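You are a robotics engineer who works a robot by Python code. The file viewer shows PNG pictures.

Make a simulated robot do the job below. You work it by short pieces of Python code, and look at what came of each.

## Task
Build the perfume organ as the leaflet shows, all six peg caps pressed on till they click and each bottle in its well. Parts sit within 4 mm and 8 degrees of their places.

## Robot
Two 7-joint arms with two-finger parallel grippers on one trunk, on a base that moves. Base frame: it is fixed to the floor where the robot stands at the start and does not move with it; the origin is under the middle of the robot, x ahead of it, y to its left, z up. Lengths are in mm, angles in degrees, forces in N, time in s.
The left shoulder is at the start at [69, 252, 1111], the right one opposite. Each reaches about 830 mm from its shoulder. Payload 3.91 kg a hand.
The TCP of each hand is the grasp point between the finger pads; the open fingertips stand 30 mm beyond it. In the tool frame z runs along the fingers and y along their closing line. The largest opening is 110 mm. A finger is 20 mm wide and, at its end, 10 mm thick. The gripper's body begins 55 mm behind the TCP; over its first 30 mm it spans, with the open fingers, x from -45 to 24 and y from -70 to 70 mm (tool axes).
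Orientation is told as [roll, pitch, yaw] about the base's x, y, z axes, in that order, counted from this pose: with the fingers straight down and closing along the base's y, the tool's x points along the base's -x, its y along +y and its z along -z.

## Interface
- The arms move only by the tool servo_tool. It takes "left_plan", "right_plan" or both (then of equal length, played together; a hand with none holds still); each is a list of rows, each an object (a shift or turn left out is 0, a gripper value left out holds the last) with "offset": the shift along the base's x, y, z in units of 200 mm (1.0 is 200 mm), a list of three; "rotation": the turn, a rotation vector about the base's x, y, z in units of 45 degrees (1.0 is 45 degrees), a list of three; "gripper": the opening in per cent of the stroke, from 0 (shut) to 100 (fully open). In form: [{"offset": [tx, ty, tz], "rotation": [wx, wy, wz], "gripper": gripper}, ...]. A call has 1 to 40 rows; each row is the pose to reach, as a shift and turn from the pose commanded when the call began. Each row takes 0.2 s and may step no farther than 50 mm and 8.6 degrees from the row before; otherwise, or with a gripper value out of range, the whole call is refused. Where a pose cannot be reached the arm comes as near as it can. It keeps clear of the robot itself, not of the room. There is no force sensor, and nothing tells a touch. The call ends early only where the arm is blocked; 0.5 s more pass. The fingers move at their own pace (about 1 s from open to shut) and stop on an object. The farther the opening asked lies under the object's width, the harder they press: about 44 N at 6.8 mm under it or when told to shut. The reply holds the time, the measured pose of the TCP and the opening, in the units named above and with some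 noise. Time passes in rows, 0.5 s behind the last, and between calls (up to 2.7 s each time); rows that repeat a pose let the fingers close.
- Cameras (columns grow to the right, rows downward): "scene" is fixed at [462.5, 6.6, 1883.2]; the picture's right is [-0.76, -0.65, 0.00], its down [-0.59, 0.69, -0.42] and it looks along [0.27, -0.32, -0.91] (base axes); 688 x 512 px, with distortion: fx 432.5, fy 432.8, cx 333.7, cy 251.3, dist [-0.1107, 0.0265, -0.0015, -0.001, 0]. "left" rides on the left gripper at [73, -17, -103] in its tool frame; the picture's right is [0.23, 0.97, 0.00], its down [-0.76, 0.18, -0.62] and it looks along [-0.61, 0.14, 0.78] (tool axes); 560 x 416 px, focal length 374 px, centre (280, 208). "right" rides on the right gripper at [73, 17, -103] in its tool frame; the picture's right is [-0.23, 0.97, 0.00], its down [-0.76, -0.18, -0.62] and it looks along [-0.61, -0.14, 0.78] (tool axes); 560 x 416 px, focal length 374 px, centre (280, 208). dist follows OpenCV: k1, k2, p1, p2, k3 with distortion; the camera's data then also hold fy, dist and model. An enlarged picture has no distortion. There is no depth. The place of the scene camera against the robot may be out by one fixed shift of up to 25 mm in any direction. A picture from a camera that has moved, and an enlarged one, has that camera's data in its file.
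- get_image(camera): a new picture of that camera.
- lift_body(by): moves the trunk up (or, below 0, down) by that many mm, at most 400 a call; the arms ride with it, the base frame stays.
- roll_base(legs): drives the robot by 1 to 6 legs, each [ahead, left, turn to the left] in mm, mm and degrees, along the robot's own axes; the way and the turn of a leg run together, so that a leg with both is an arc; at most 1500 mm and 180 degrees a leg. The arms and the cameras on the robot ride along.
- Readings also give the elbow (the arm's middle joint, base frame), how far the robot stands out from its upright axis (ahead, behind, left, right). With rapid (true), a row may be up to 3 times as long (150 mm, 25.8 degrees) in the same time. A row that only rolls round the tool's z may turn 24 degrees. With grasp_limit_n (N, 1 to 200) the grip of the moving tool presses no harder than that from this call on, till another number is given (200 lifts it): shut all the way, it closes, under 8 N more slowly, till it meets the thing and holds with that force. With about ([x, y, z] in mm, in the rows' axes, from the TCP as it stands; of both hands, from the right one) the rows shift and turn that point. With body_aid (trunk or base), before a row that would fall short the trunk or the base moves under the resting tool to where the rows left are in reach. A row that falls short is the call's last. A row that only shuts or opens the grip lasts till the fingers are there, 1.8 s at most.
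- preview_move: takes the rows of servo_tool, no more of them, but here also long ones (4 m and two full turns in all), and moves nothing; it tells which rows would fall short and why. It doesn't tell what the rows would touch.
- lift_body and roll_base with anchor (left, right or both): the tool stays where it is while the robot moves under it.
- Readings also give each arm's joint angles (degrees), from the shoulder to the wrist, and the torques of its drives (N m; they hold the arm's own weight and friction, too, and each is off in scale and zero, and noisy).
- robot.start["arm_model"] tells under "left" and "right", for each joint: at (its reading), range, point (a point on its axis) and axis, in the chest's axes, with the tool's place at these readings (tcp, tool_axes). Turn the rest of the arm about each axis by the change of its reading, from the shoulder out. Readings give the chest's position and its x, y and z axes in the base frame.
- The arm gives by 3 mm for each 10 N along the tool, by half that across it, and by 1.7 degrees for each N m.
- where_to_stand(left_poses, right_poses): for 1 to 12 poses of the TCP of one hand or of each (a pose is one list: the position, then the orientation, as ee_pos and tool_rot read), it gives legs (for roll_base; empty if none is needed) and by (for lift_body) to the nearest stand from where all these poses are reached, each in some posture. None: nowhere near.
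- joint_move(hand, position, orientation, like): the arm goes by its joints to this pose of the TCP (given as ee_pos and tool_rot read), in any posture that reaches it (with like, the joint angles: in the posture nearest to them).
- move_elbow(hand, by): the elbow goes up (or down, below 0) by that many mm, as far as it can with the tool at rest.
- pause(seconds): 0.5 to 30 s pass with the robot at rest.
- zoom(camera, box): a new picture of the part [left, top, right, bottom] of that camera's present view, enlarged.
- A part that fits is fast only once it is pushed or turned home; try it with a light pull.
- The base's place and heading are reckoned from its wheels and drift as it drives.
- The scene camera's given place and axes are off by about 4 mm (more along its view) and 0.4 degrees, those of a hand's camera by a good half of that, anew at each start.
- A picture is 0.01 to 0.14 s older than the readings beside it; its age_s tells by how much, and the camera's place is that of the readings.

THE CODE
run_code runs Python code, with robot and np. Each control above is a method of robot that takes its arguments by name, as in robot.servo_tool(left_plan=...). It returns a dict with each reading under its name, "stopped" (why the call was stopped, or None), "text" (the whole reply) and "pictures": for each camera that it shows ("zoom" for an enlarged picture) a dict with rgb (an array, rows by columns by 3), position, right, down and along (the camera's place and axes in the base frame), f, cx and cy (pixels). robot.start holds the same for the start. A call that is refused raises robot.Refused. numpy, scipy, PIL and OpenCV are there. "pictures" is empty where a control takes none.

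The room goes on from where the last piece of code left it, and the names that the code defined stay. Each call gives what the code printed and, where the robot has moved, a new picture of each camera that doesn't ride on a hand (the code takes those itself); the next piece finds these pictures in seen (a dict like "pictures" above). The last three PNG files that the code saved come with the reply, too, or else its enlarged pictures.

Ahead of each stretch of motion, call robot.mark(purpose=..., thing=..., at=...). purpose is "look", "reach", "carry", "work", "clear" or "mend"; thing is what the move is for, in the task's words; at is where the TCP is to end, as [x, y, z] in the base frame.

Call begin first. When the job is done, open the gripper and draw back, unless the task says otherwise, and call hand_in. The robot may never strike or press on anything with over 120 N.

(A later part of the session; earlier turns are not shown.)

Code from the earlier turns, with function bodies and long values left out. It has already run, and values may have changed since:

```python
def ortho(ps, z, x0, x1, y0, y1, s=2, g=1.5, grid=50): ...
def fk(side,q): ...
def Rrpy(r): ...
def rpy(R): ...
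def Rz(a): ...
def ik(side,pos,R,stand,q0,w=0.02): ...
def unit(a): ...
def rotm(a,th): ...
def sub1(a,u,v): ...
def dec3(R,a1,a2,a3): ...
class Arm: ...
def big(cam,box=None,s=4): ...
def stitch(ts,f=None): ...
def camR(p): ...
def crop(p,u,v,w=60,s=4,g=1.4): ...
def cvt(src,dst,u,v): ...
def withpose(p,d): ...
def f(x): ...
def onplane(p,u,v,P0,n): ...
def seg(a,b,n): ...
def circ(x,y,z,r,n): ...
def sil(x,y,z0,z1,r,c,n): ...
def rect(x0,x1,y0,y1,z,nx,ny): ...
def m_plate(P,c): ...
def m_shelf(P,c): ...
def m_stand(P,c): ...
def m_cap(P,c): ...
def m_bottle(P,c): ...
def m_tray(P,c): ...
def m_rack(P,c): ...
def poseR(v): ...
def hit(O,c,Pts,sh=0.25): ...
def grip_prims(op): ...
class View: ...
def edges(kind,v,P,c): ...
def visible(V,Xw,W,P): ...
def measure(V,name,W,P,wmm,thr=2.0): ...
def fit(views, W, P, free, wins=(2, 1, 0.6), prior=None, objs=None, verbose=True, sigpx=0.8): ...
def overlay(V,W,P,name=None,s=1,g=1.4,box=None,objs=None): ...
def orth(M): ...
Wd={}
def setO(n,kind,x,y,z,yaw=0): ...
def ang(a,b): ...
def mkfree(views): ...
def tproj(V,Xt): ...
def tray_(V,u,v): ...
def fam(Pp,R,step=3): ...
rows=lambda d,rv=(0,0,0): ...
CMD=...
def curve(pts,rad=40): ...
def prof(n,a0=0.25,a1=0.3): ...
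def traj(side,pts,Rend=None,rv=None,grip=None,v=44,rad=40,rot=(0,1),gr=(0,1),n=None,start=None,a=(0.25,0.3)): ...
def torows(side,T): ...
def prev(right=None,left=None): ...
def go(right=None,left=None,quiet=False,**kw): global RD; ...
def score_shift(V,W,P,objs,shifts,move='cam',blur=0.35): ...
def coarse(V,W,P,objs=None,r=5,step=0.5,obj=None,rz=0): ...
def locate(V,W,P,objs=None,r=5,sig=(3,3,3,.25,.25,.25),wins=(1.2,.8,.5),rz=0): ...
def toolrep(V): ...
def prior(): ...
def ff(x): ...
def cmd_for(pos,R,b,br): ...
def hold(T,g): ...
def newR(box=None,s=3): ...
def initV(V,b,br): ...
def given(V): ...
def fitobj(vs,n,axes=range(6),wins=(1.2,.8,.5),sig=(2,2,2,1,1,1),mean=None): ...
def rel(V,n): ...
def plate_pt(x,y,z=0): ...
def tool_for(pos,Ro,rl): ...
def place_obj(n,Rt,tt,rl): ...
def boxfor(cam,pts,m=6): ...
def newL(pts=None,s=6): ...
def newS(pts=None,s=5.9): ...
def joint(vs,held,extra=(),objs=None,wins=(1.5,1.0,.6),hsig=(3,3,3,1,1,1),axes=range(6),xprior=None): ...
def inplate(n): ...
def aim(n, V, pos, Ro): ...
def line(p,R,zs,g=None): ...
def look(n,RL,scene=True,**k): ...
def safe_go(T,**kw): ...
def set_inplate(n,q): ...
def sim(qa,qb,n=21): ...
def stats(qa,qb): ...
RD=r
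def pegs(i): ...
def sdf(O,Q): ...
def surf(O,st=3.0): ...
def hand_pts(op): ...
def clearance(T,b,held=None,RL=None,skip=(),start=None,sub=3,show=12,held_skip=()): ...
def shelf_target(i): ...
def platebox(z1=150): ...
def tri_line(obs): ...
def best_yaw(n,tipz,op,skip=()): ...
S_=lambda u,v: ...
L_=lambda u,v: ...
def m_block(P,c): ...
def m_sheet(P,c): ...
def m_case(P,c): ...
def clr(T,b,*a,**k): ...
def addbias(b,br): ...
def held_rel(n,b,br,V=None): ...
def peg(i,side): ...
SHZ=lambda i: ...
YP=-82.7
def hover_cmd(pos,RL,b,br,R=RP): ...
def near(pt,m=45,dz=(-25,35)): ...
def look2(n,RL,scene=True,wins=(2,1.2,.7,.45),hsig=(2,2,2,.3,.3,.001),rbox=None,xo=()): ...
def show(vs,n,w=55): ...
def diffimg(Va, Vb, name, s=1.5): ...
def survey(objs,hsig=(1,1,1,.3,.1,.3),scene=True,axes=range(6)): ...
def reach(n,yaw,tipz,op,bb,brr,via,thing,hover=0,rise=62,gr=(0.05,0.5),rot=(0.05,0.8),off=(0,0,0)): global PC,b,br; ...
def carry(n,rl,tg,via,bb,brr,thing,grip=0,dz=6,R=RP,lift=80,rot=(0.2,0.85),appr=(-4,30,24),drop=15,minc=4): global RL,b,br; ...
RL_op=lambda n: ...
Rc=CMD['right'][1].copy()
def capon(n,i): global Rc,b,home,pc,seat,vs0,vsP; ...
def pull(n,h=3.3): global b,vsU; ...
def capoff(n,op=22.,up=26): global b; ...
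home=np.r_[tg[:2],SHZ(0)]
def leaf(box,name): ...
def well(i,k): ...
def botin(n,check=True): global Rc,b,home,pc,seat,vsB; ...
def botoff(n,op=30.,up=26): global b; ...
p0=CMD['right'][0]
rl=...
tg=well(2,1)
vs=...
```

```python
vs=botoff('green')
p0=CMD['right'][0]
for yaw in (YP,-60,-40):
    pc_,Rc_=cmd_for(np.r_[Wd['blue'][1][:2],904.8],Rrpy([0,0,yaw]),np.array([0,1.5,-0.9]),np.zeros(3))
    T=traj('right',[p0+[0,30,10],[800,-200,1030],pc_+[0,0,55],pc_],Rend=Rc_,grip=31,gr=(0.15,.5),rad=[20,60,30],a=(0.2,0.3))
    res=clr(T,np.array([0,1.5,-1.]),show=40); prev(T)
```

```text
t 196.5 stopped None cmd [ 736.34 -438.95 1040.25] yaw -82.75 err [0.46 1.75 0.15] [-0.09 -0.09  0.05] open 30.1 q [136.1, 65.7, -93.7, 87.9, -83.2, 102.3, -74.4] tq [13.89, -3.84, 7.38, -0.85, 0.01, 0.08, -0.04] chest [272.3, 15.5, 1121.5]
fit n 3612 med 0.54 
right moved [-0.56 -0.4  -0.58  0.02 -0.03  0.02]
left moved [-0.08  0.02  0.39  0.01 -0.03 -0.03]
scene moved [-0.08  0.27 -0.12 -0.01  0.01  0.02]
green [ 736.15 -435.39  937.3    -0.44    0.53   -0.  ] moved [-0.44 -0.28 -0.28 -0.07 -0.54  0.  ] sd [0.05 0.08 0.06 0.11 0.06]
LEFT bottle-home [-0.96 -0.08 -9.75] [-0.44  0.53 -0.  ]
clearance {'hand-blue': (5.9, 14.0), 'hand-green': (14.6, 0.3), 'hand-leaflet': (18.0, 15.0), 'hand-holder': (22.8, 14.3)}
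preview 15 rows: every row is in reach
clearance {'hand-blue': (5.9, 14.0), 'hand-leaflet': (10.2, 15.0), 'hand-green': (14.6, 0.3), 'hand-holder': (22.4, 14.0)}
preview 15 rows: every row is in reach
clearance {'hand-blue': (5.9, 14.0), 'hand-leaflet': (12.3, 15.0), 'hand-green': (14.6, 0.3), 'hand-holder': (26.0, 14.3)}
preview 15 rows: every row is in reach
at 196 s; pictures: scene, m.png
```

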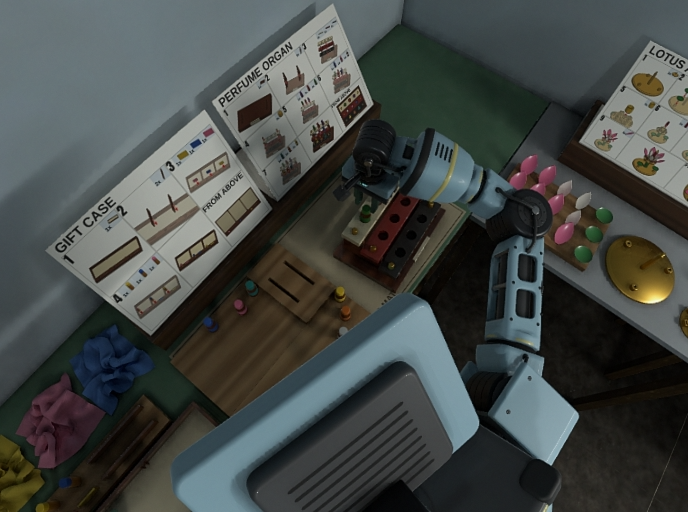

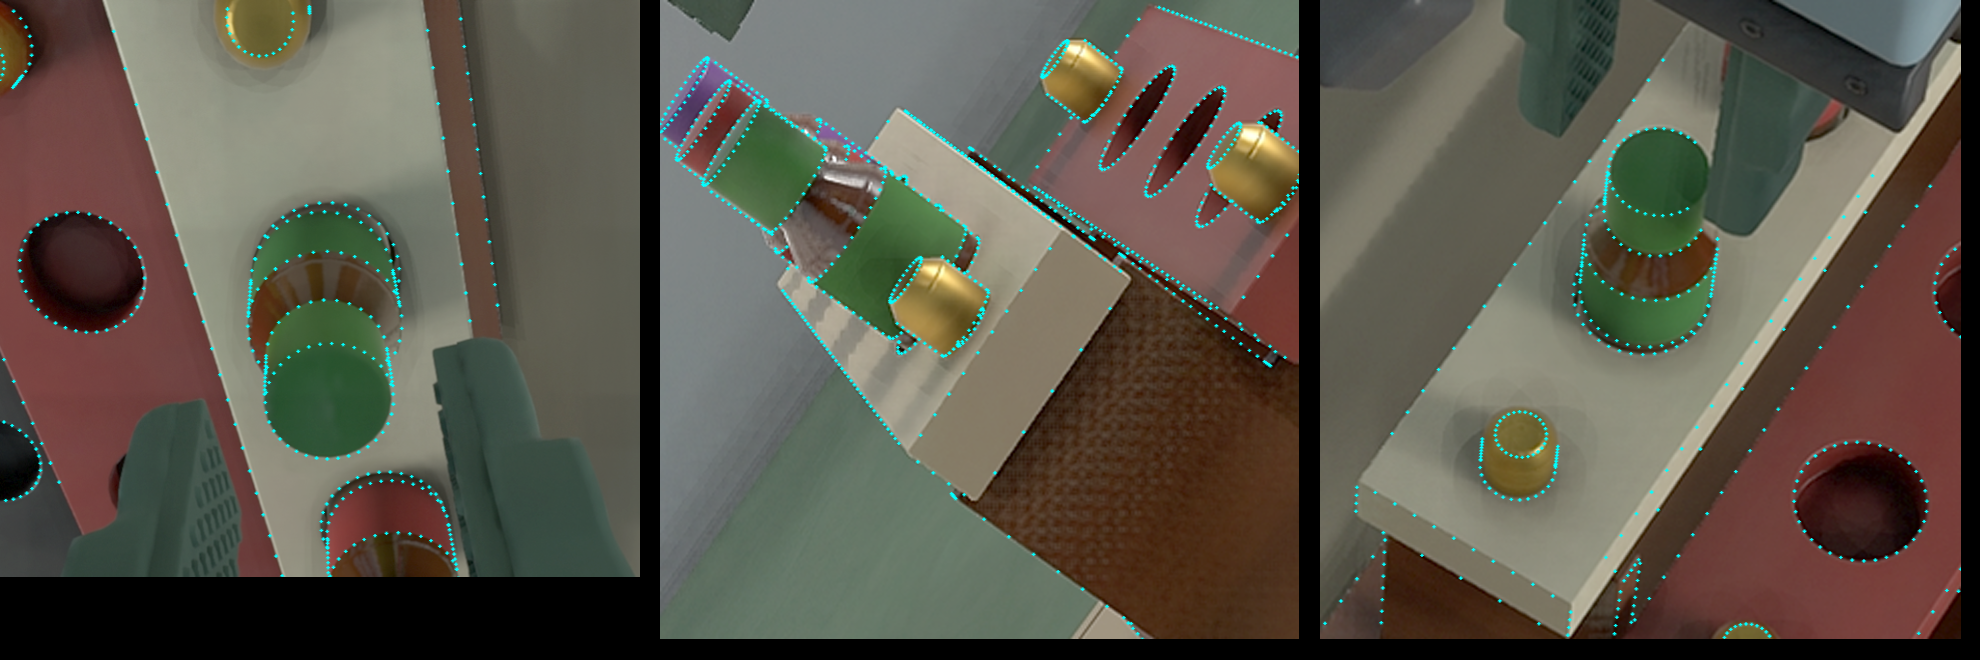

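```python
V,rl=reach('blue',YP,874.8,31,[0.0,1.5,-1.0],[0.05,0,0],[p0+[0,30,10],[800,-200,1030]],'blue bottle',rise=55,gr=(0.15,0.6))
```

```text
clearance {'hand-blue': (5.9, 14.0), 'hand-green': (14.4, 0.3), 'hand-leaflet': (18.1, 15.0)}
preview 15 rows: every row is in reach
t 199.8 stopped None cmd [863.08 -13.67 905.8 ] yaw -82.70 err [ 0.02 -1.43 -0.7 ] [ 0.15  0.01 -0.  ] open 30.1 q [120.1, 0.2, -97.1, 44.8, -84.0, 85.8, -52.8] tq [21.15, 1.15, 4.99, -0.8, -0.09, -0.08, -0.05] chest [274.3, 14.8, 1120.3]
given-cmd [ 0.06  0.15 -1.67] [ 0.18  0.06 -0.04]
fit n 184 med 0.61 {'0:tray': 5, '0:pink': 27, '0:blue': 152}
coarse (array([-0.4 ,  0.95, -0.42]), 8.69, 3.24) d [-0.29  0.72 -0.41  0.12  0.04  0.07] sd [0.13 0.13 0.16 0.05 0.05 0.05]
tool in map [862.81 -11.23 904.23] [ -0.03   0.13 -82.63] bias [-0.28  2.44 -1.57] [0.17 0.04 0.07]
rel [-1.14  0.19 75.62]
at 200 s; pictures: scene, r.png
```

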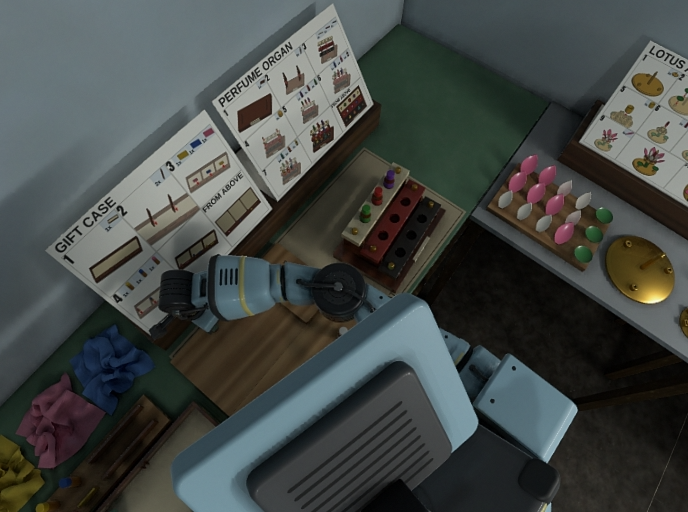

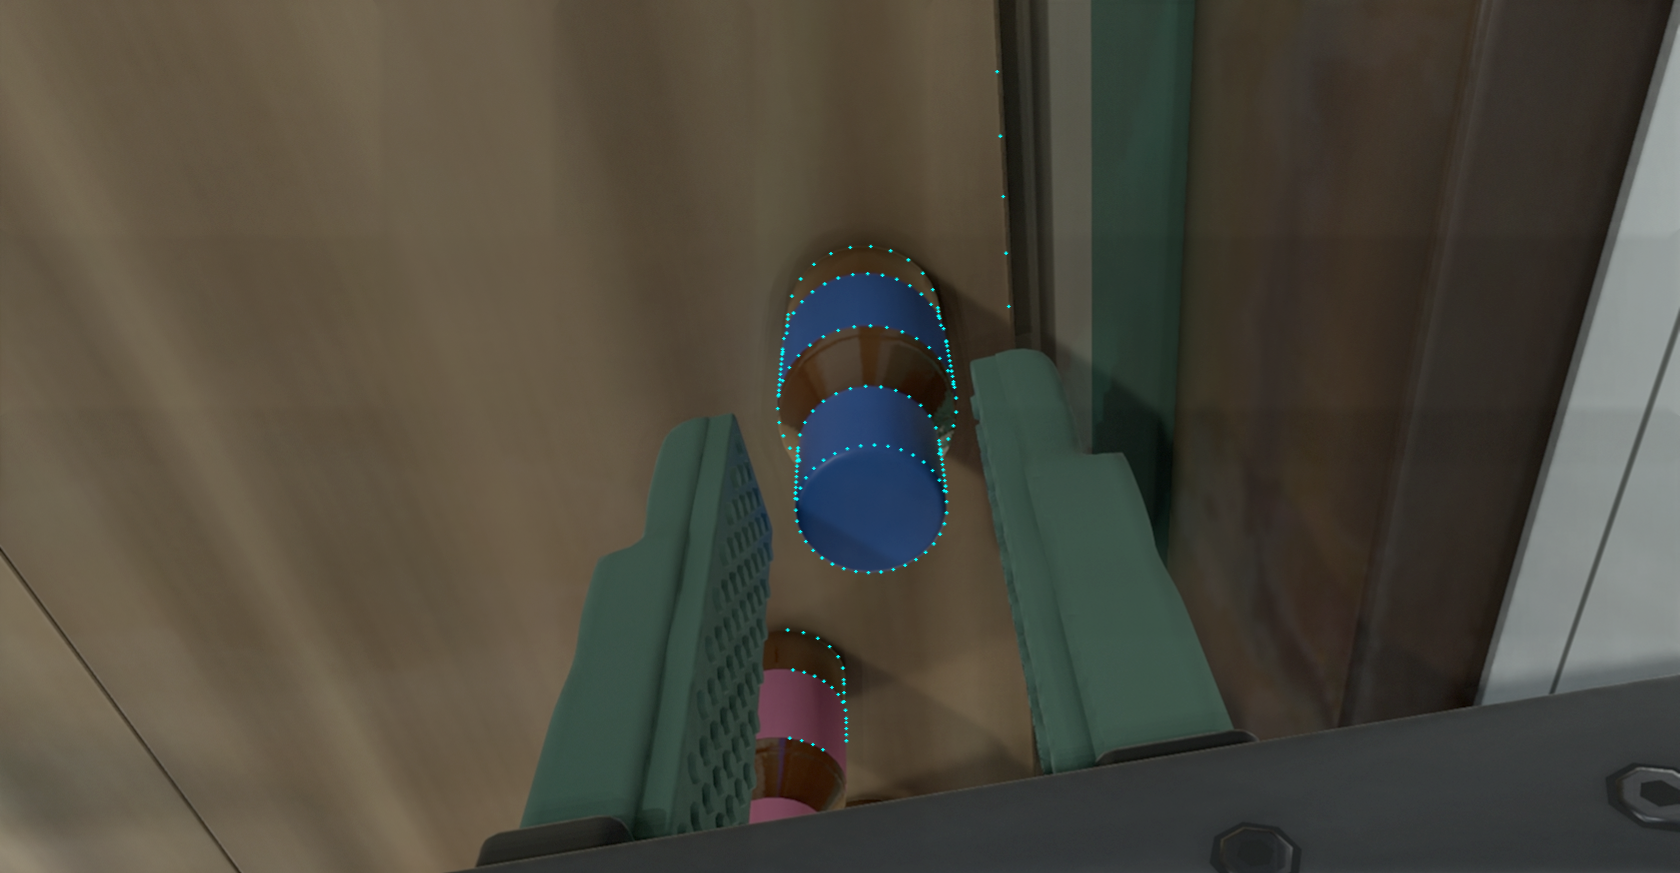

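```python
tg=well(1,-1); print(tg)
vs=carry('blue',rl,tg,[[660,-340,1040]],[1.3,4.2,-1.6],[-0.2,0,0.05],'blue bottle',grip=15,dz=6,lift=105,appr=(-8,30,32),drop=16)
show(vs,'blue',w=75)
```

```text
[ 698.61 -557.97  912.15]
clearance {'held-tray': (3.4, 0.3), 'held-shR': (6.0, 21.0), 'held-shC': (15.7, 21.0), 'hand-leaflet': (18.1, 0.3), 'hand-shC': (18.6, 21.0), 'hand-purple': (20.5, 21.0)}
preview 21 rows: every row is in reach
t 200.5 stopped None cmd [863.08 -13.67 905.8 ] yaw -82.70 err [ 0.82 -0.83 -0.1 ] [ 0.16 -0.09 -0.  ] open 18.1 q [120.2, 0.2, -97.1, 44.7, -84.0, 85.9, -52.9] tq [21.22, 0.22, 5.05, -0.91, -0.04, -0.09, -0.05] chest [274.2, 14.7, 1120.3]
t 205.1 stopped None cmd [ 697.02 -561.06  995.07] yaw -82.75 err [ 0.98  0.06 -1.27] [-0.1   0.01  0.05] open 18.1 q [132.4, 77.0, -93.8, 81.1, -88.4, 99.7, -93.0] tq [11.39, -2.89, 7.3, 0.26, -0.09, -0.09, 0.05] chest [274.3, 14.7, 1119.9]
given-cmd [-0.42 -0.01 -1.89] [-0.1   0.12 -0.02]
(array([ 0.5 , -0.01, -1.12]), 8.52, 3.95)
fit n 3731 med 0.56 
right moved [ 0.54 -0.28  0.4   0.07  0.26 -0.03]
left moved [ 0.17 -0.22  0.69  0.04  0.   -0.03]
scene moved [-0.1   0.17 -0.38 -0.01  0.01  0.  ]
blue [ 698.68 -557.19  917.15    0.08    0.18    0.  ] moved [-0.44  0.8   0.11  0.08  0.18  0.  ] sd [0.04 0.05 0.06 0.09 0.09]
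tool in map [ 698.86 -557.03  992.69] [ -0.24   0.1  -82.73] bias [ 1.84  4.03 -2.38] [-0.13  0.26  0.02]
rel [-0.26  0.13 75.54] obj-target [0.07 0.78 5.  ]
at 205 s; pictures: scene, m.png
```

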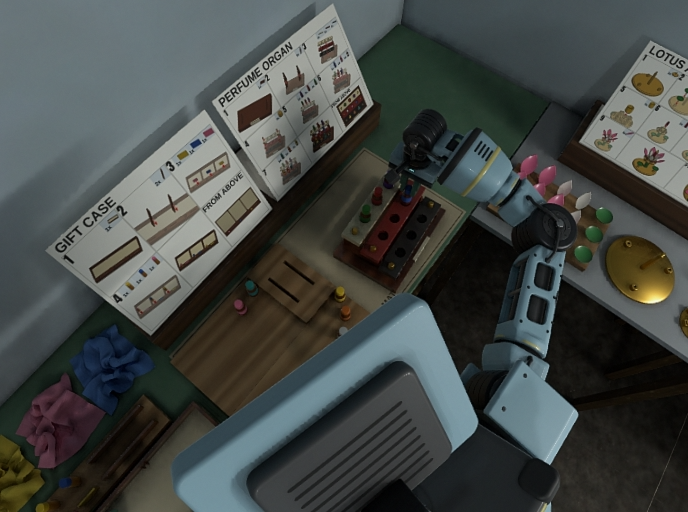

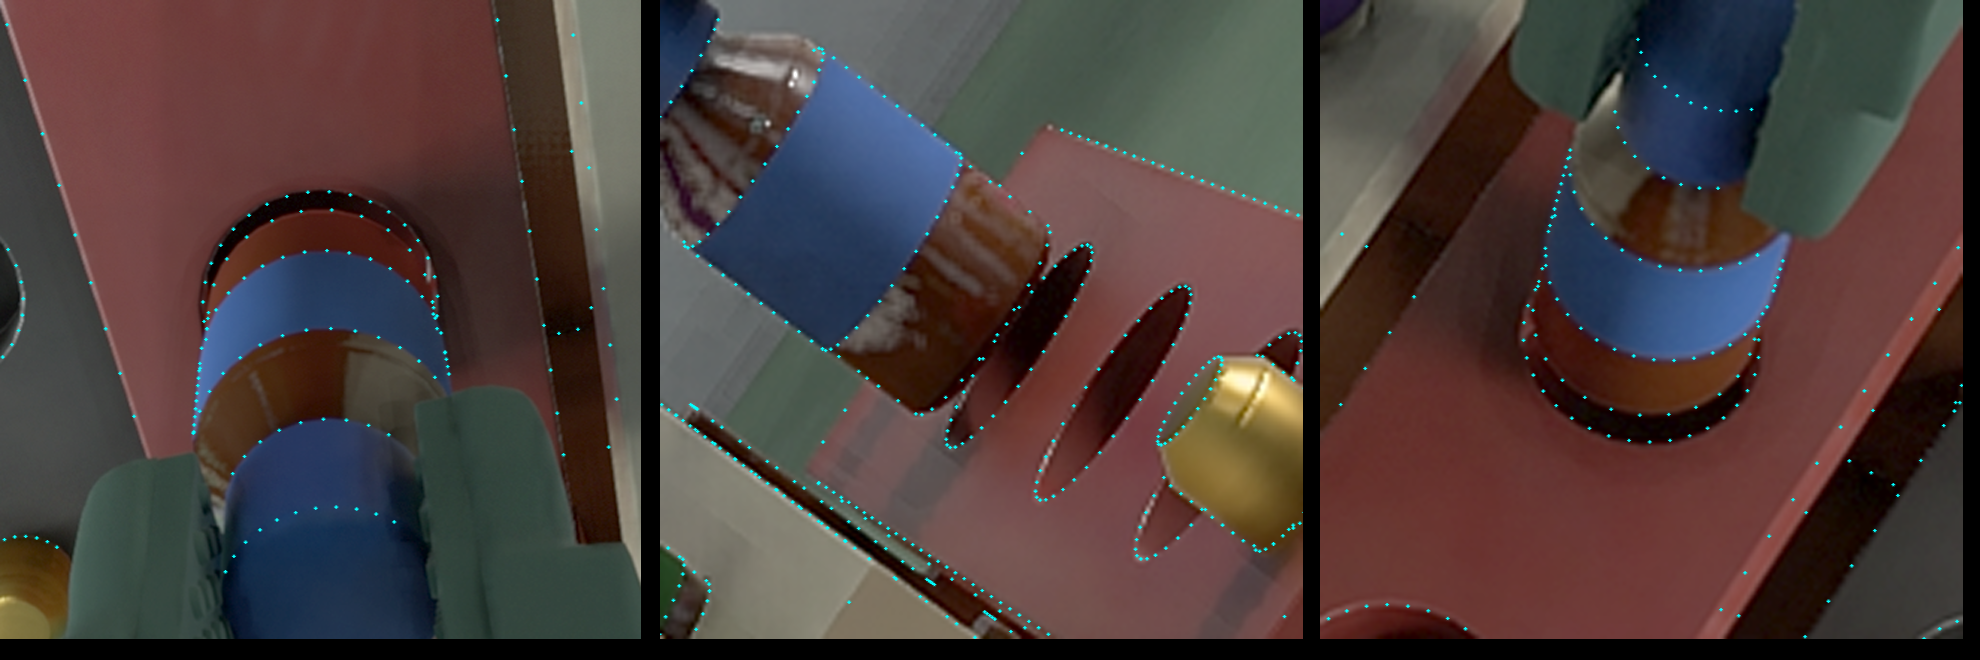

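```python
ok=botin('blue',check=False)
T=[(CMD['right'][0],Rc,28.),(CMD['right'][0]+[0,0,26],Rc,28.)]
res=clr(T,toolrep(vsB[0])[0],show=25)
```

```text
preview 7 rows: every row is in reach
t 206.9 stopped None cmd [ 696.95 -561.84  979.27] yaw -82.75 err [ 0.35 -0.66  0.03] [-0.1   0.01  0.05] open 18.1 q [130.7, 77.5, -94.2, 81.7, -88.5, 97.5, -93.0] tq [10.88, -2.33, 7.52, 0.28, -0.02, -0.1, -0.02] chest [274.3, 14.7, 1119.9]
given-cmd [-0.4  -0.06 -1.68] [-0.11  0.02 -0.04]
(array([-0.5 ,  0.01,  1.12]), 8.64, 4.07)
fit n 3625 med 0.56 
right moved [-0.32  0.54 -0.22 -0.16 -0.17 -0.05]
left moved [ 0.28 -0.19  0.6   0.03  0.01 -0.04]
scene moved [-0.09  0.18 -0.4  -0.01  0.01  0.01]
blue [ 698.2  -558.07  902.19   -0.11    0.2     0.  ] moved [ 0.09 -0.12 -0.28 -0.18 -0.05  0.  ] sd [0.05 0.07 0.06 0.11 0.11]
DOWN bottle-home [-0.41 -0.1  -9.96] [-0.11  0.2   0.  ] rel [-0.41  0.04 75.8 ]
tool in map [ 698.22 -557.55  977.99] [ -0.09  -0.08 -82.78] bias [ 1.27  4.29 -1.29] [-0.29  0.08 -0.03]
clearance {'hand-blue': (-0.0, 0.3), 'hand-shC': (4.5, 1.0), 'hand-purple': (13.9, 1.0)}
at 207 s; pictures: scene, m.png
```

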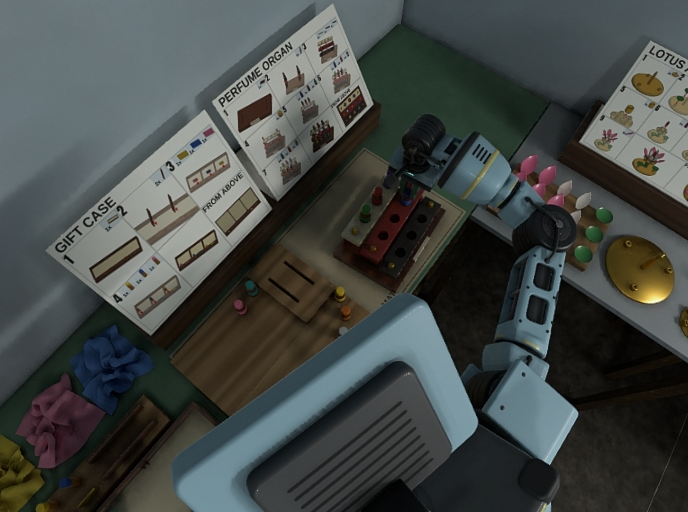

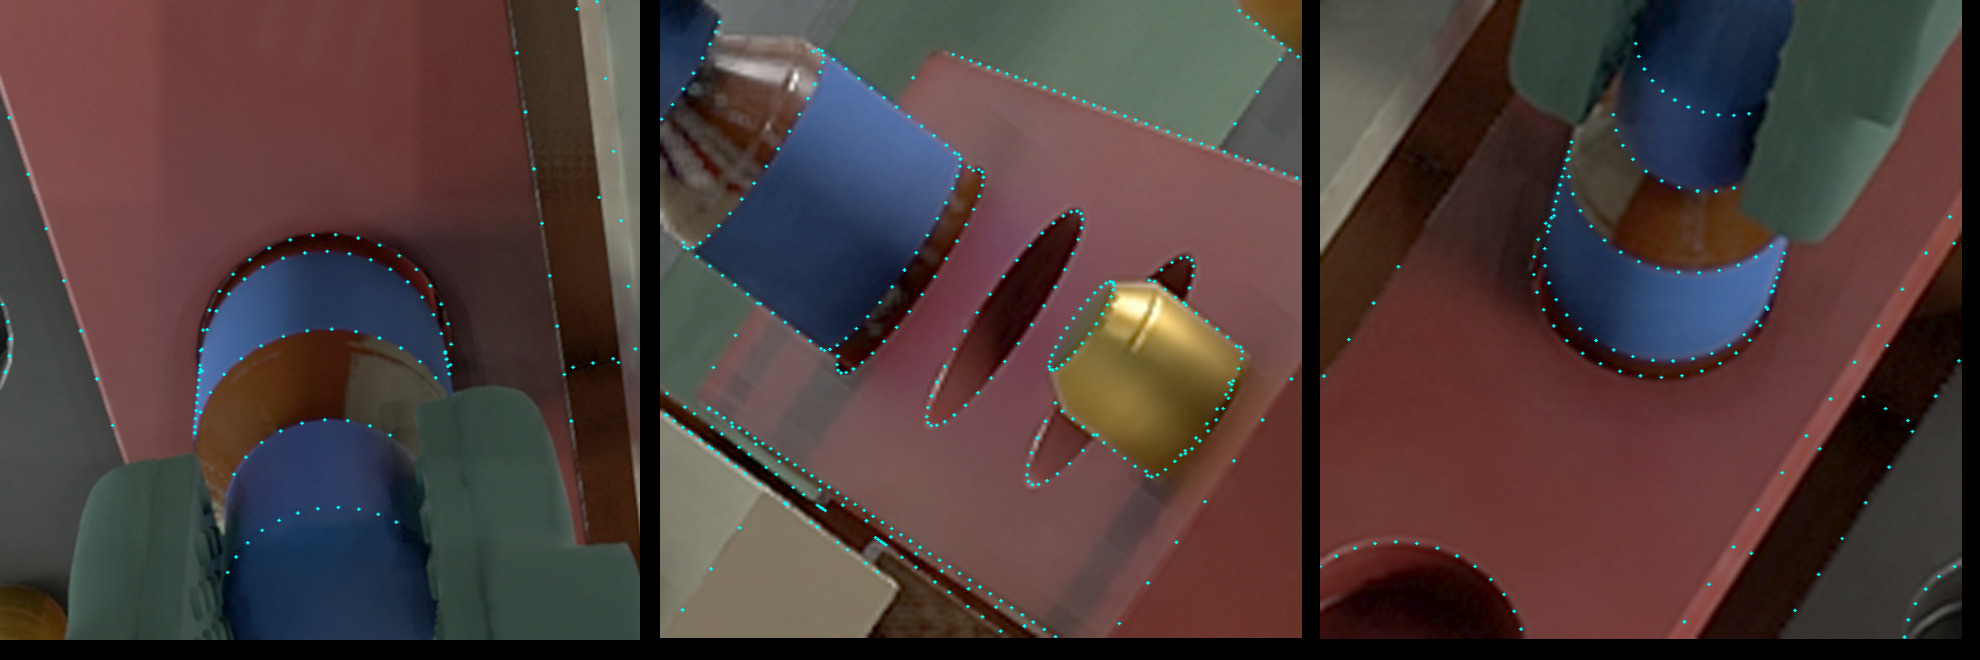

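```python
vs=botoff('blue',op=28.)
p0=CMD['right'][0]
assert Wd['blue'][1][2]-home[2]<-9 and np.abs(Wd['blue'][1][3:5]).max()<2
V,rl=reach('pink',YP,874.8,31,[0.0,2.3,-1.3],[0.1,0,0],[p0+[-8,35,22],[680,-350,1035]],'pink bottle',rise=55,gr=(0.35,0.7))
```

```text
t 208.2 stopped None cmd [ 696.95 -561.84 1005.27] yaw -82.75 err [ 0.85  1.24 -0.77] [-0.09 -0.09  0.05] open 27.9 q [135.9, 76.6, -96.6, 80.6, -87.7, 100.4, -93.2] tq [11.57, -4.68, 7.5, -0.37, -0.04, 0.08, 0.0] chest [274.2, 14.8, 1120.4]
fit n 3880 med 0.54 
right moved [-0.91  0.83  0.29 -0.13 -0.19  0.01]
left moved [ 0.26 -0.11  0.59  0.02 -0.02 -0.04]
scene moved [-0.07  0.16 -0.41 -0.01  0.   -0.01]
blue [ 698.2  -558.14  902.13   -0.19    0.14    0.  ] moved [-0.   -0.07 -0.05 -0.08 -0.06  0.  ] sd [0.04 0.07 0.06 0.09 0.05]
LEFT bottle-home [ -0.41  -0.17 -10.02] [-0.19  0.14  0.  ]
clearance {'hand-pink': (5.9, 15.7), 'hand-blue': (14.3, 0.3), 'hand-green': (17.5, 4.7), 'hand-purple': (19.3, 0.3)}
preview 17 rows: every row is in reach
t 212.0 stopped None cmd [839.41 -92.34 906.1 ] yaw -82.70 err [-0.21  0.54 -0.7 ] [-0.02  0.19 -0.  ] open 31.3 q [121.3, 16.7, -97.7, 66.3, -84.9, 84.8, -48.0] tq [21.17, 1.02, 6.67, -0.42, -0.11, -0.1, 0.0] chest [272.0, 14.3, 1121.7]
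given-cmd [-0.69  0.84  0.15] [ 0.03  0.35 -0.05]
fit n 219 med 0.47 {'0:tray': 7, '0:white': 3, '0:teal': 60, '0:pink': 149}
coarse (array([ 0.05,  0.49, -1.33]), 8.17, 3.14) d [ 0.46  1.29 -0.31 -0.02  0.2  -0.03] sd [0.09 0.12 0.13 0.05 0.04 0.03]
tool in map [839.47 -88.78 904.53] [ -0.2    0.01 -82.73] bias [ 0.06  3.56 -1.57] [ 0.08  0.2  -0.03]
rel [-1.25  0.04 75.92]
at 212 s; pictures: scene, m.png, r.png
```

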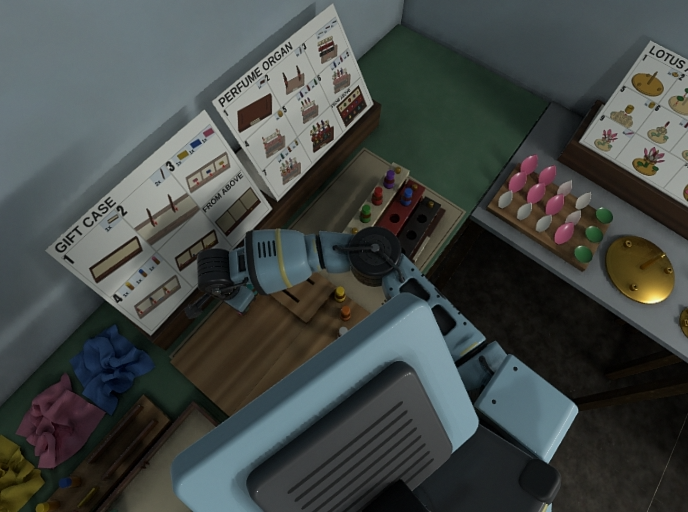

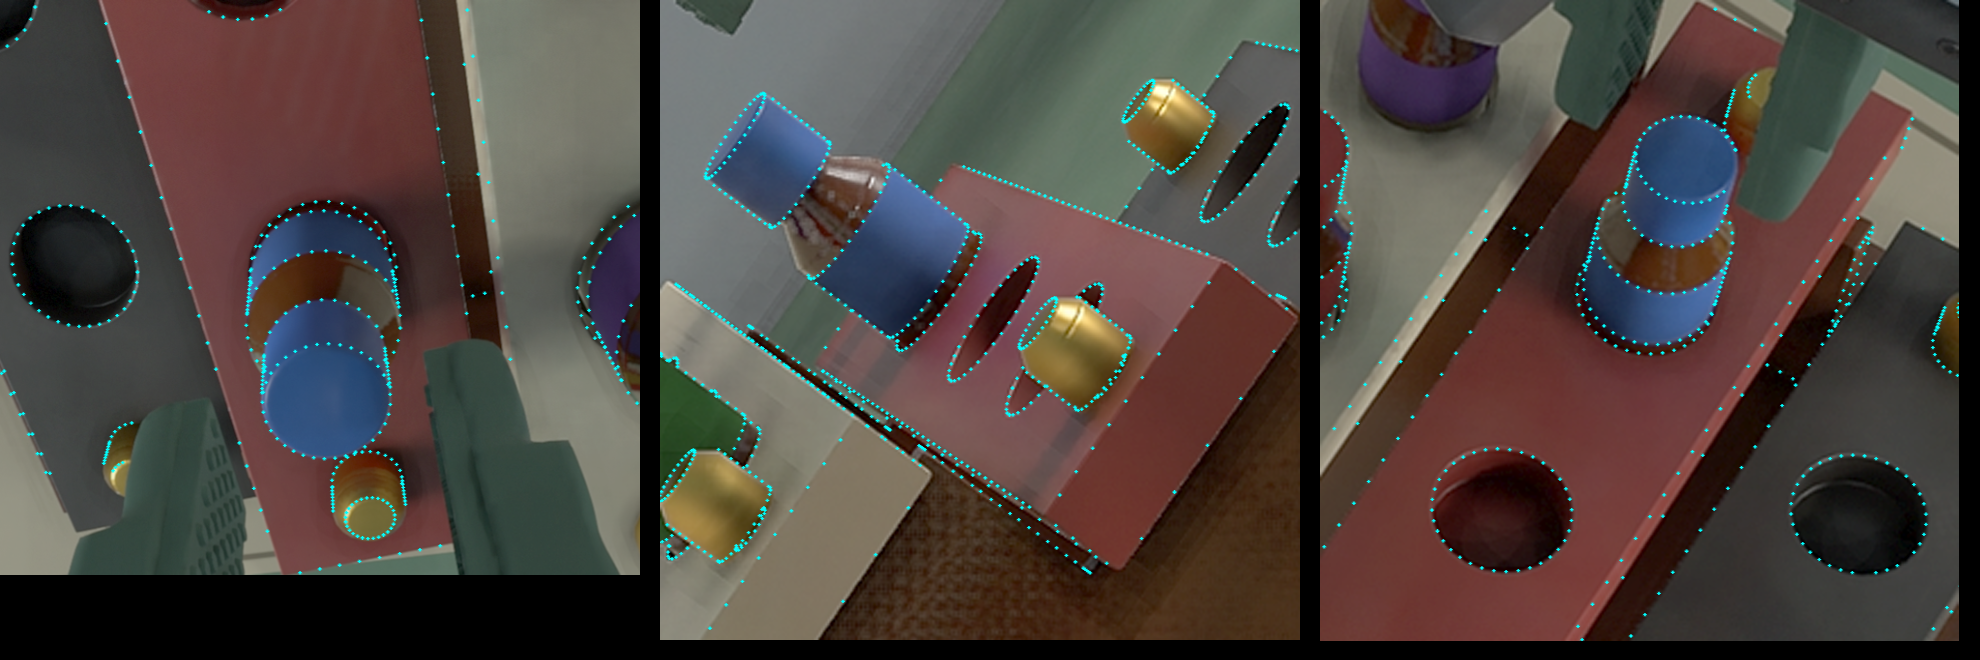

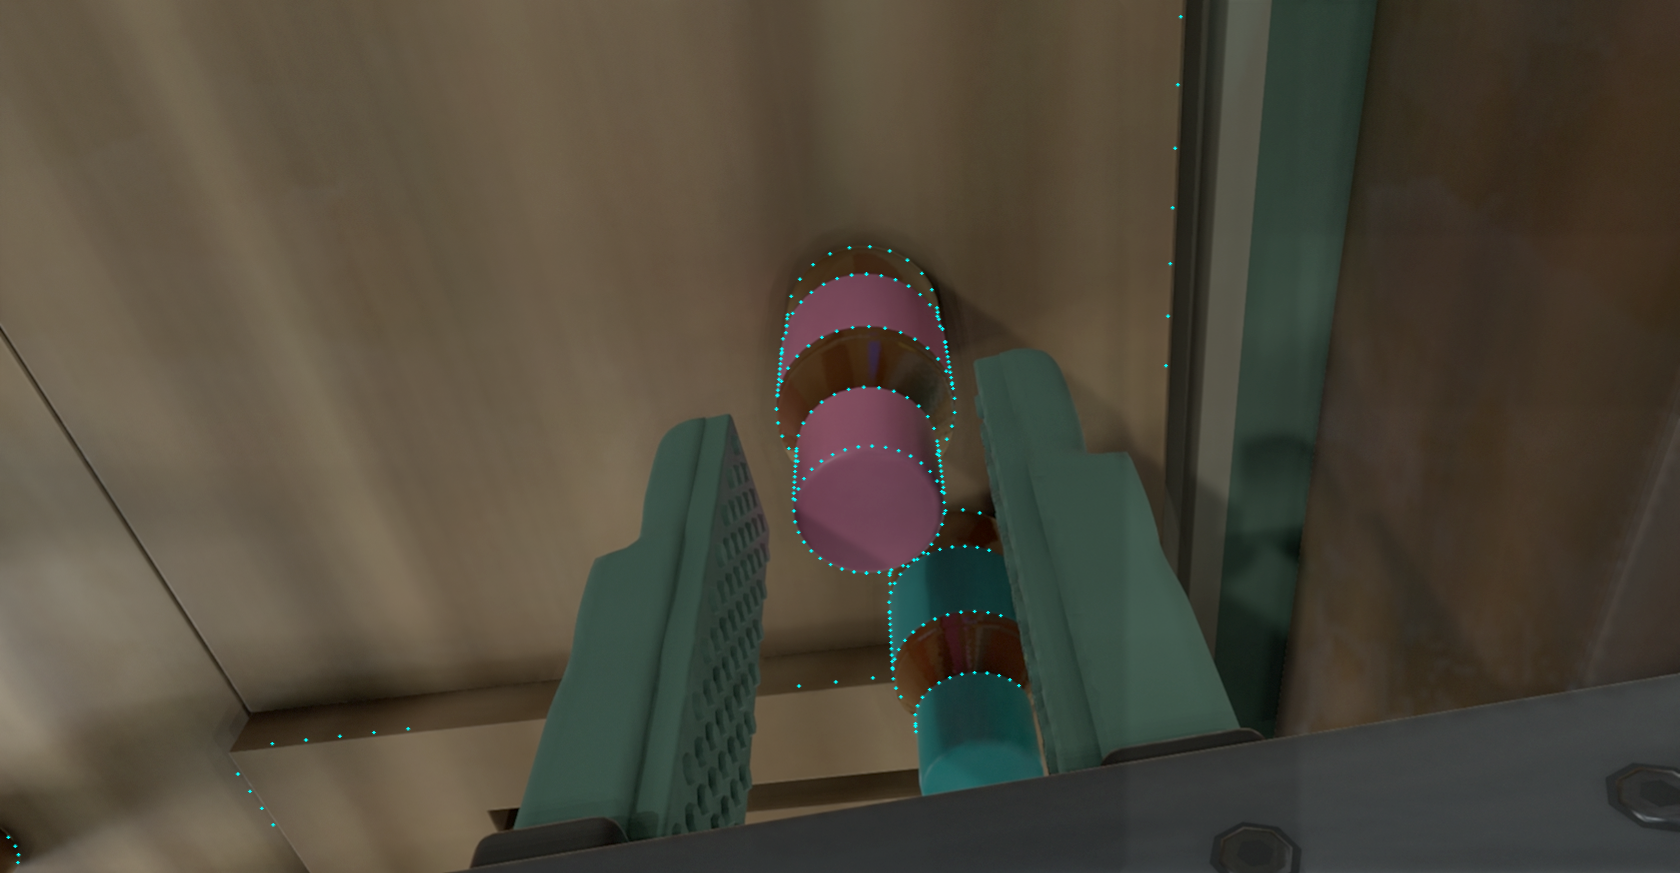

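```python
print(RD['right_elbow'])
tg=well(1,0); print(tg)
vs=carry('pink',rl,tg,[[665,-335,1040]],[1.3,4.7,-1.9],[-0.2,0.05,0.0],'pink bottle',grip=15,dz=6,lift=110,appr=(-8,28,32),drop=16)
show(vs,'pink',w=75)
```

```text
[616.0, -303.3, 1121.3]
[ 690.93 -500.75  912.15]
clearance {'held-tray': (3.4, 0.3), 'held-shR': (6.0, 17.0), 'held-shC': (16.1, 17.0), 'hand-shC': (19.0, 17.0), 'hand-red': (21.1, 17.0)}
preview 17 rows: every row is in reach
t 212.7 stopped None cmd [839.41 -92.34 906.1 ] yaw -82.70 err [-0.41 -0.46 -0.8 ] [-0.01  0.09 -0.1 ] open 18.2 q [121.3, 16.8, -97.7, 66.2, -84.9, 84.8, -48.1] tq [20.82, 0.36, 6.65, -0.44, -0.05, -0.06, -0.02] chest [272.0, 14.3, 1121.7]
t 216.5 stopped None cmd [ 689.32 -504.23  995.67] yaw -82.70 err [ 0.48  0.83 -1.37] [ 0.01 -0.02  0.1 ] open 18.2 q [130.6, 77.7, -92.3, 92.5, -86.9, 99.2, -82.1] tq [11.23, -3.14, 7.68, 0.17, -0.06, -0.08, 0.04] chest [272.4, 15.1, 1124.2]
given-cmd [-1.23 -0.11 -1.67] [ 0.03  0.05 -0.1 ]
(array([ 0.41, -0.92, -0.7 ]), 8.62, 3.81)
fit n 3428 med 0.54 
right moved [-0.04 -0.05  0.3   0.05 -0.02 -0.04]
left moved [ 0.21 -0.46  0.55  0.04 -0.01 -0.04]
scene moved [-0.12  0.15 -0.36 -0.01  0.01  0.01]
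pink [ 690.61 -500.44  917.68    0.15    0.54    0.  ] moved [-0.72  1.23  0.23  0.15  0.54  0.  ] sd [0.04 0.05 0.05 0.08 0.09]
tool in map [ 690.97 -500.4   993.31] [  0.02   0.05 -82.74] bias [ 1.65  3.83 -2.37] [-0.15  0.03 -0.04]
rel [-0.05 -0.38 75.63] obj-target [-0.31  0.31  5.53]
at 217 s; pictures: scene, m.png
```

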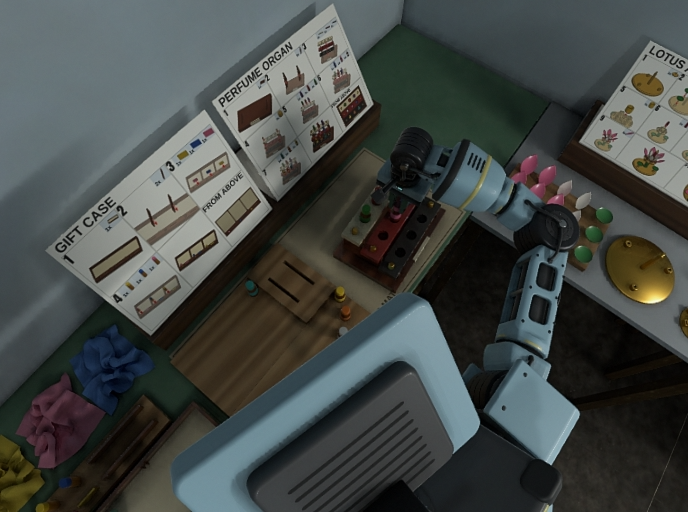

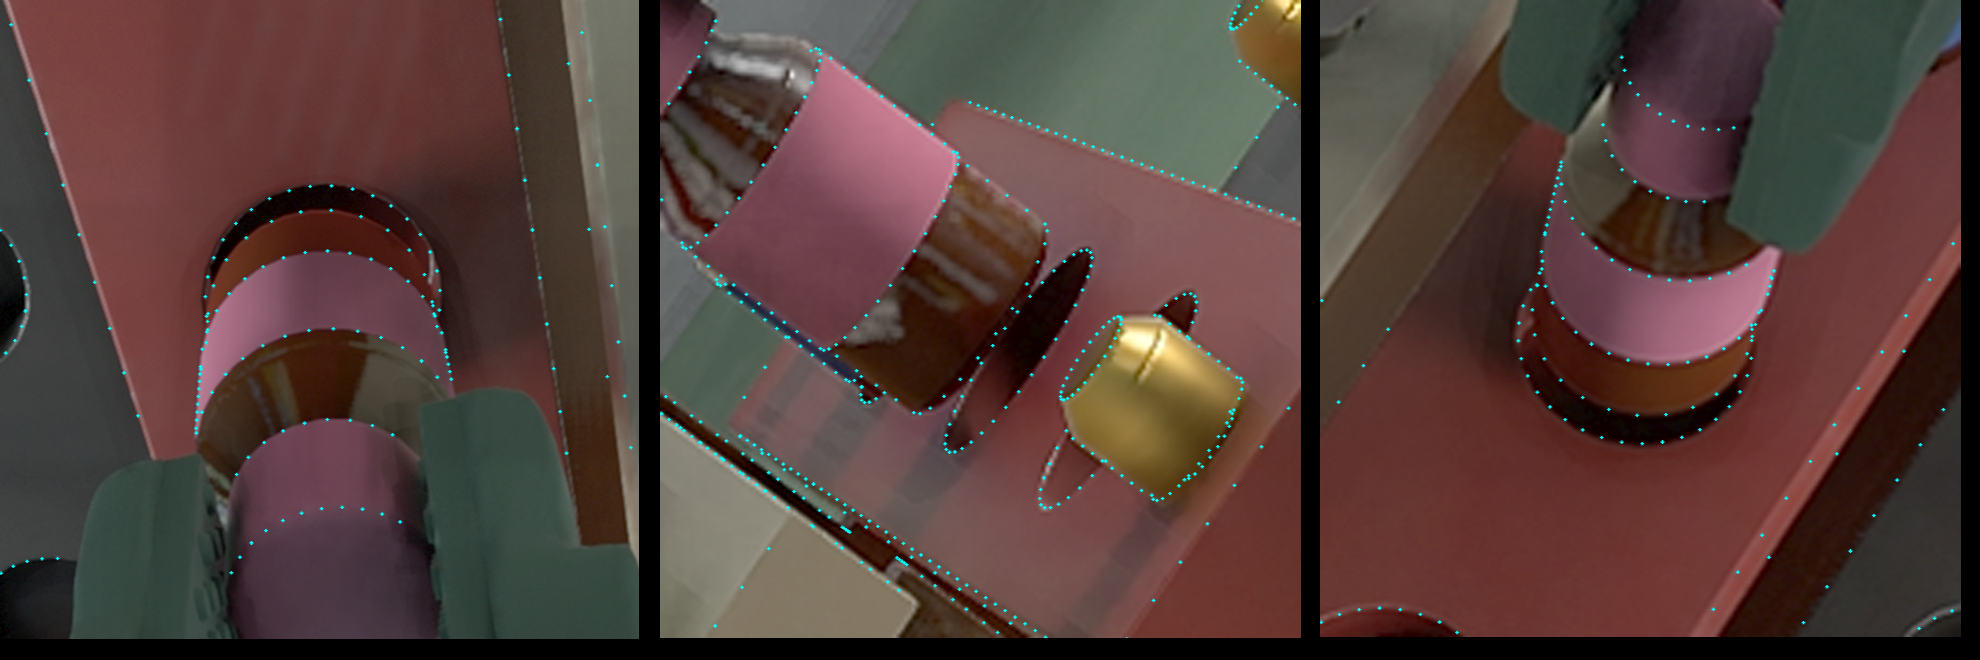

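```python
def seated(n): 
    e=Wd[n][1][:3]-home
    return e[2]<-9 and np.hypot(*e[:2])<1.5 and np.abs(Wd[n][1][3:5]).max()<2.5
ok=botin('pink',check=False)
assert seated('pink')
vs=botoff('pink',op=28.)
best_yaw('white',874.8,31)
```

```text
preview 7 rows: every row is in reach
t 218.4 stopped None cmd [ 689.64 -504.54  979.35] yaw -82.70 err [0.26 0.24 0.65] [ 0.02 -0.12  0.1 ] open 18.2 q [128.9, 78.3, -92.8, 93.3, -87.4, 96.8, -82.1] tq [10.27, -1.54, 7.01, -0.23, -0.01, 0.29, -0.04] chest [272.3, 15.3, 1124.2]
given-cmd [ 0.14  0.86 -0.93] [ 0.07 -0.23 -0.03]
(array([0.04, 0.41, 0.91]), 8.7, 4.17)
fit n 3329 med 0.55 
right moved [-0.86  0.42  0.07 -0.06 -0.17  0.02]
left moved [ 0.1  -0.21  0.46  0.02 -0.02 -0.03]
scene moved [-0.1   0.13 -0.33 -0.01  0.01  0.01]
pink [ 690.7  -500.22  902.35   -0.07    0.29    0.  ] moved [-0.27  0.11  0.09 -0.11  0.31  0.  ] sd [0.05 0.07 0.06 0.1  0.1 ]
DOWN bottle-home [-0.23  0.53 -9.8 ] [-0.07  0.29  0.  ] rel [-0.17 -0.38 75.67]
t 219.7 stopped None cmd [ 689.64 -504.54 1005.35] yaw -82.70 err [ 0.06  0.14 -0.95] [ 0.04 -0.22 -0.1 ] open 28.1 q [130.7, 77.5, -90.7, 92.2, -86.8, 100.7, -82.2] tq [10.89, -3.12, 7.59, -0.2, -0.01, 0.0, 0.02] chest [272.4, 15.2, 1124.2]
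fit n 3702 med 0.55 
right moved [-0.68  0.18  0.55  0.01 -0.16 -0.  ]
left moved [ 0.21 -0.25  0.49  0.03 -0.01 -0.04]
scene moved [-0.11  0.17 -0.29 -0.01  0.01  0.02]
pink [ 690.66 -500.72  902.28   -0.36    0.21    0.  ] moved [-0.04 -0.49 -0.07 -0.29 -0.09  0.  ] sd [0.04 0.07 0.05 0.1  0.05]
LEFT bottle-home [-0.27  0.03 -9.87] [-0.36  0.21  0.  ]
white -180:15 -170:13 -160:14 -150:15 -140:15 -130:14 -120:14 -110:15 -100:19 -90:23 -80:27 -70:30 -60:32 -50:32 -40:29 -30:26 -20:22 -10:18 0:15 10:13
at 220 s; pictures: scene, m.png
```

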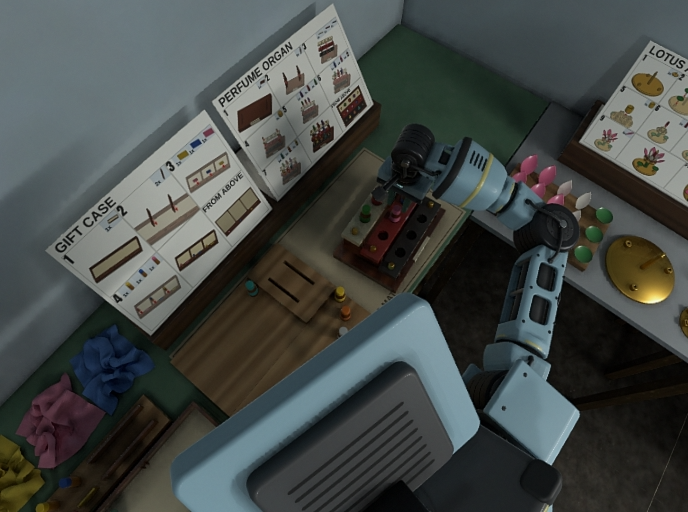

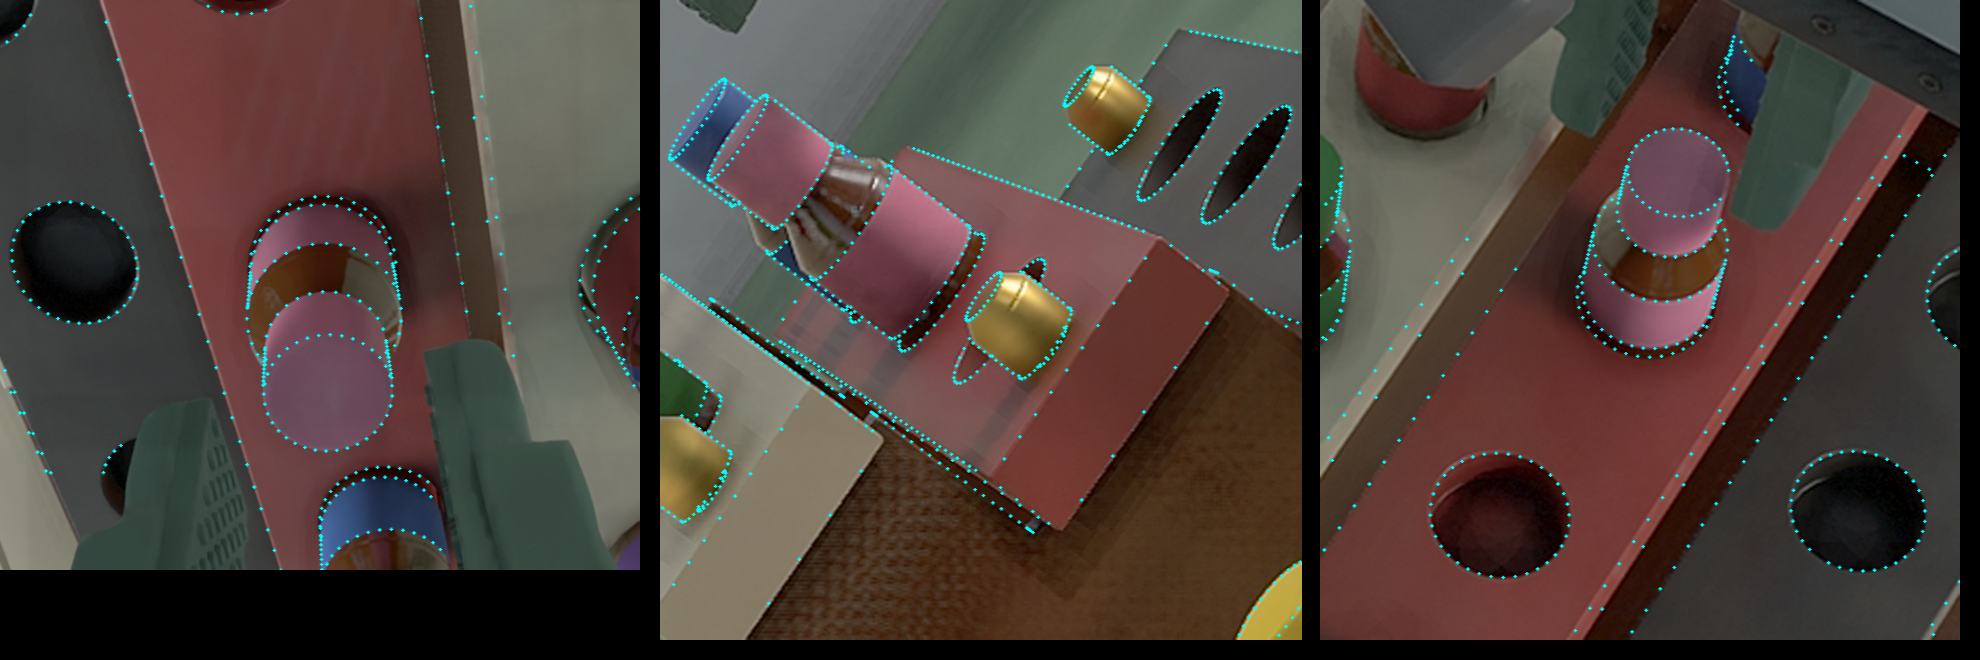

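```python
p0=CMD['right'][0]
V,rl=reach('white',YP,874.8,31,[1.2,2.3,-0.7],[0,0.1,0],[p0+[-10,35,10],[640,-310,1000]],'white bottle',rise=55,gr=(0.35,0.7))
```

```text
clearance {'hand-white': (5.9, 11.0), 'hand-pink': (14.4, 0.3), 'hand-red': (18.7, 0.3)}
preview 11 rows: every row is in reach
t 222.4 stopped None cmd [ 606.73 -204.39  905.5 ] yaw -82.70 err [0.57 0.39 0.8 ] [-0.07 -0.11 -0.1 ] open 31.1 q [125.3, 55.3, -100.1, 131.7, -90.7, 84.1, -21.1] tq [12.74, 0.13, 6.49, 0.2, -0.02, -0.04, -0.07] chest [273.6, 15.7, 1118.7]
given-cmd [-0.56  1.   -1.05] [-0.13 -0.02 -0.04]
fit n 229 med 0.62 {'0:tray': 16, '0:rack': 18, '0:orange': 44, '0:white': 151}
coarse (array([0.09, 0.87, 0.7 ]), 8.68, 3.51) d [ 0.45  1.23 -0.1  -0.21  0.18  0.03] sd [0.11 0.12 0.11 0.04 0.04 0.04]
tool in map [ 608.08 -201.25  905.  ] [ -0.21  -0.19 -82.67] bias [ 1.35  3.14 -0.5 ] [-0.21  0.28  0.02]
rel [-0.57  0.02 76.4 ]
at 222 s; pictures: scene, r.png
```

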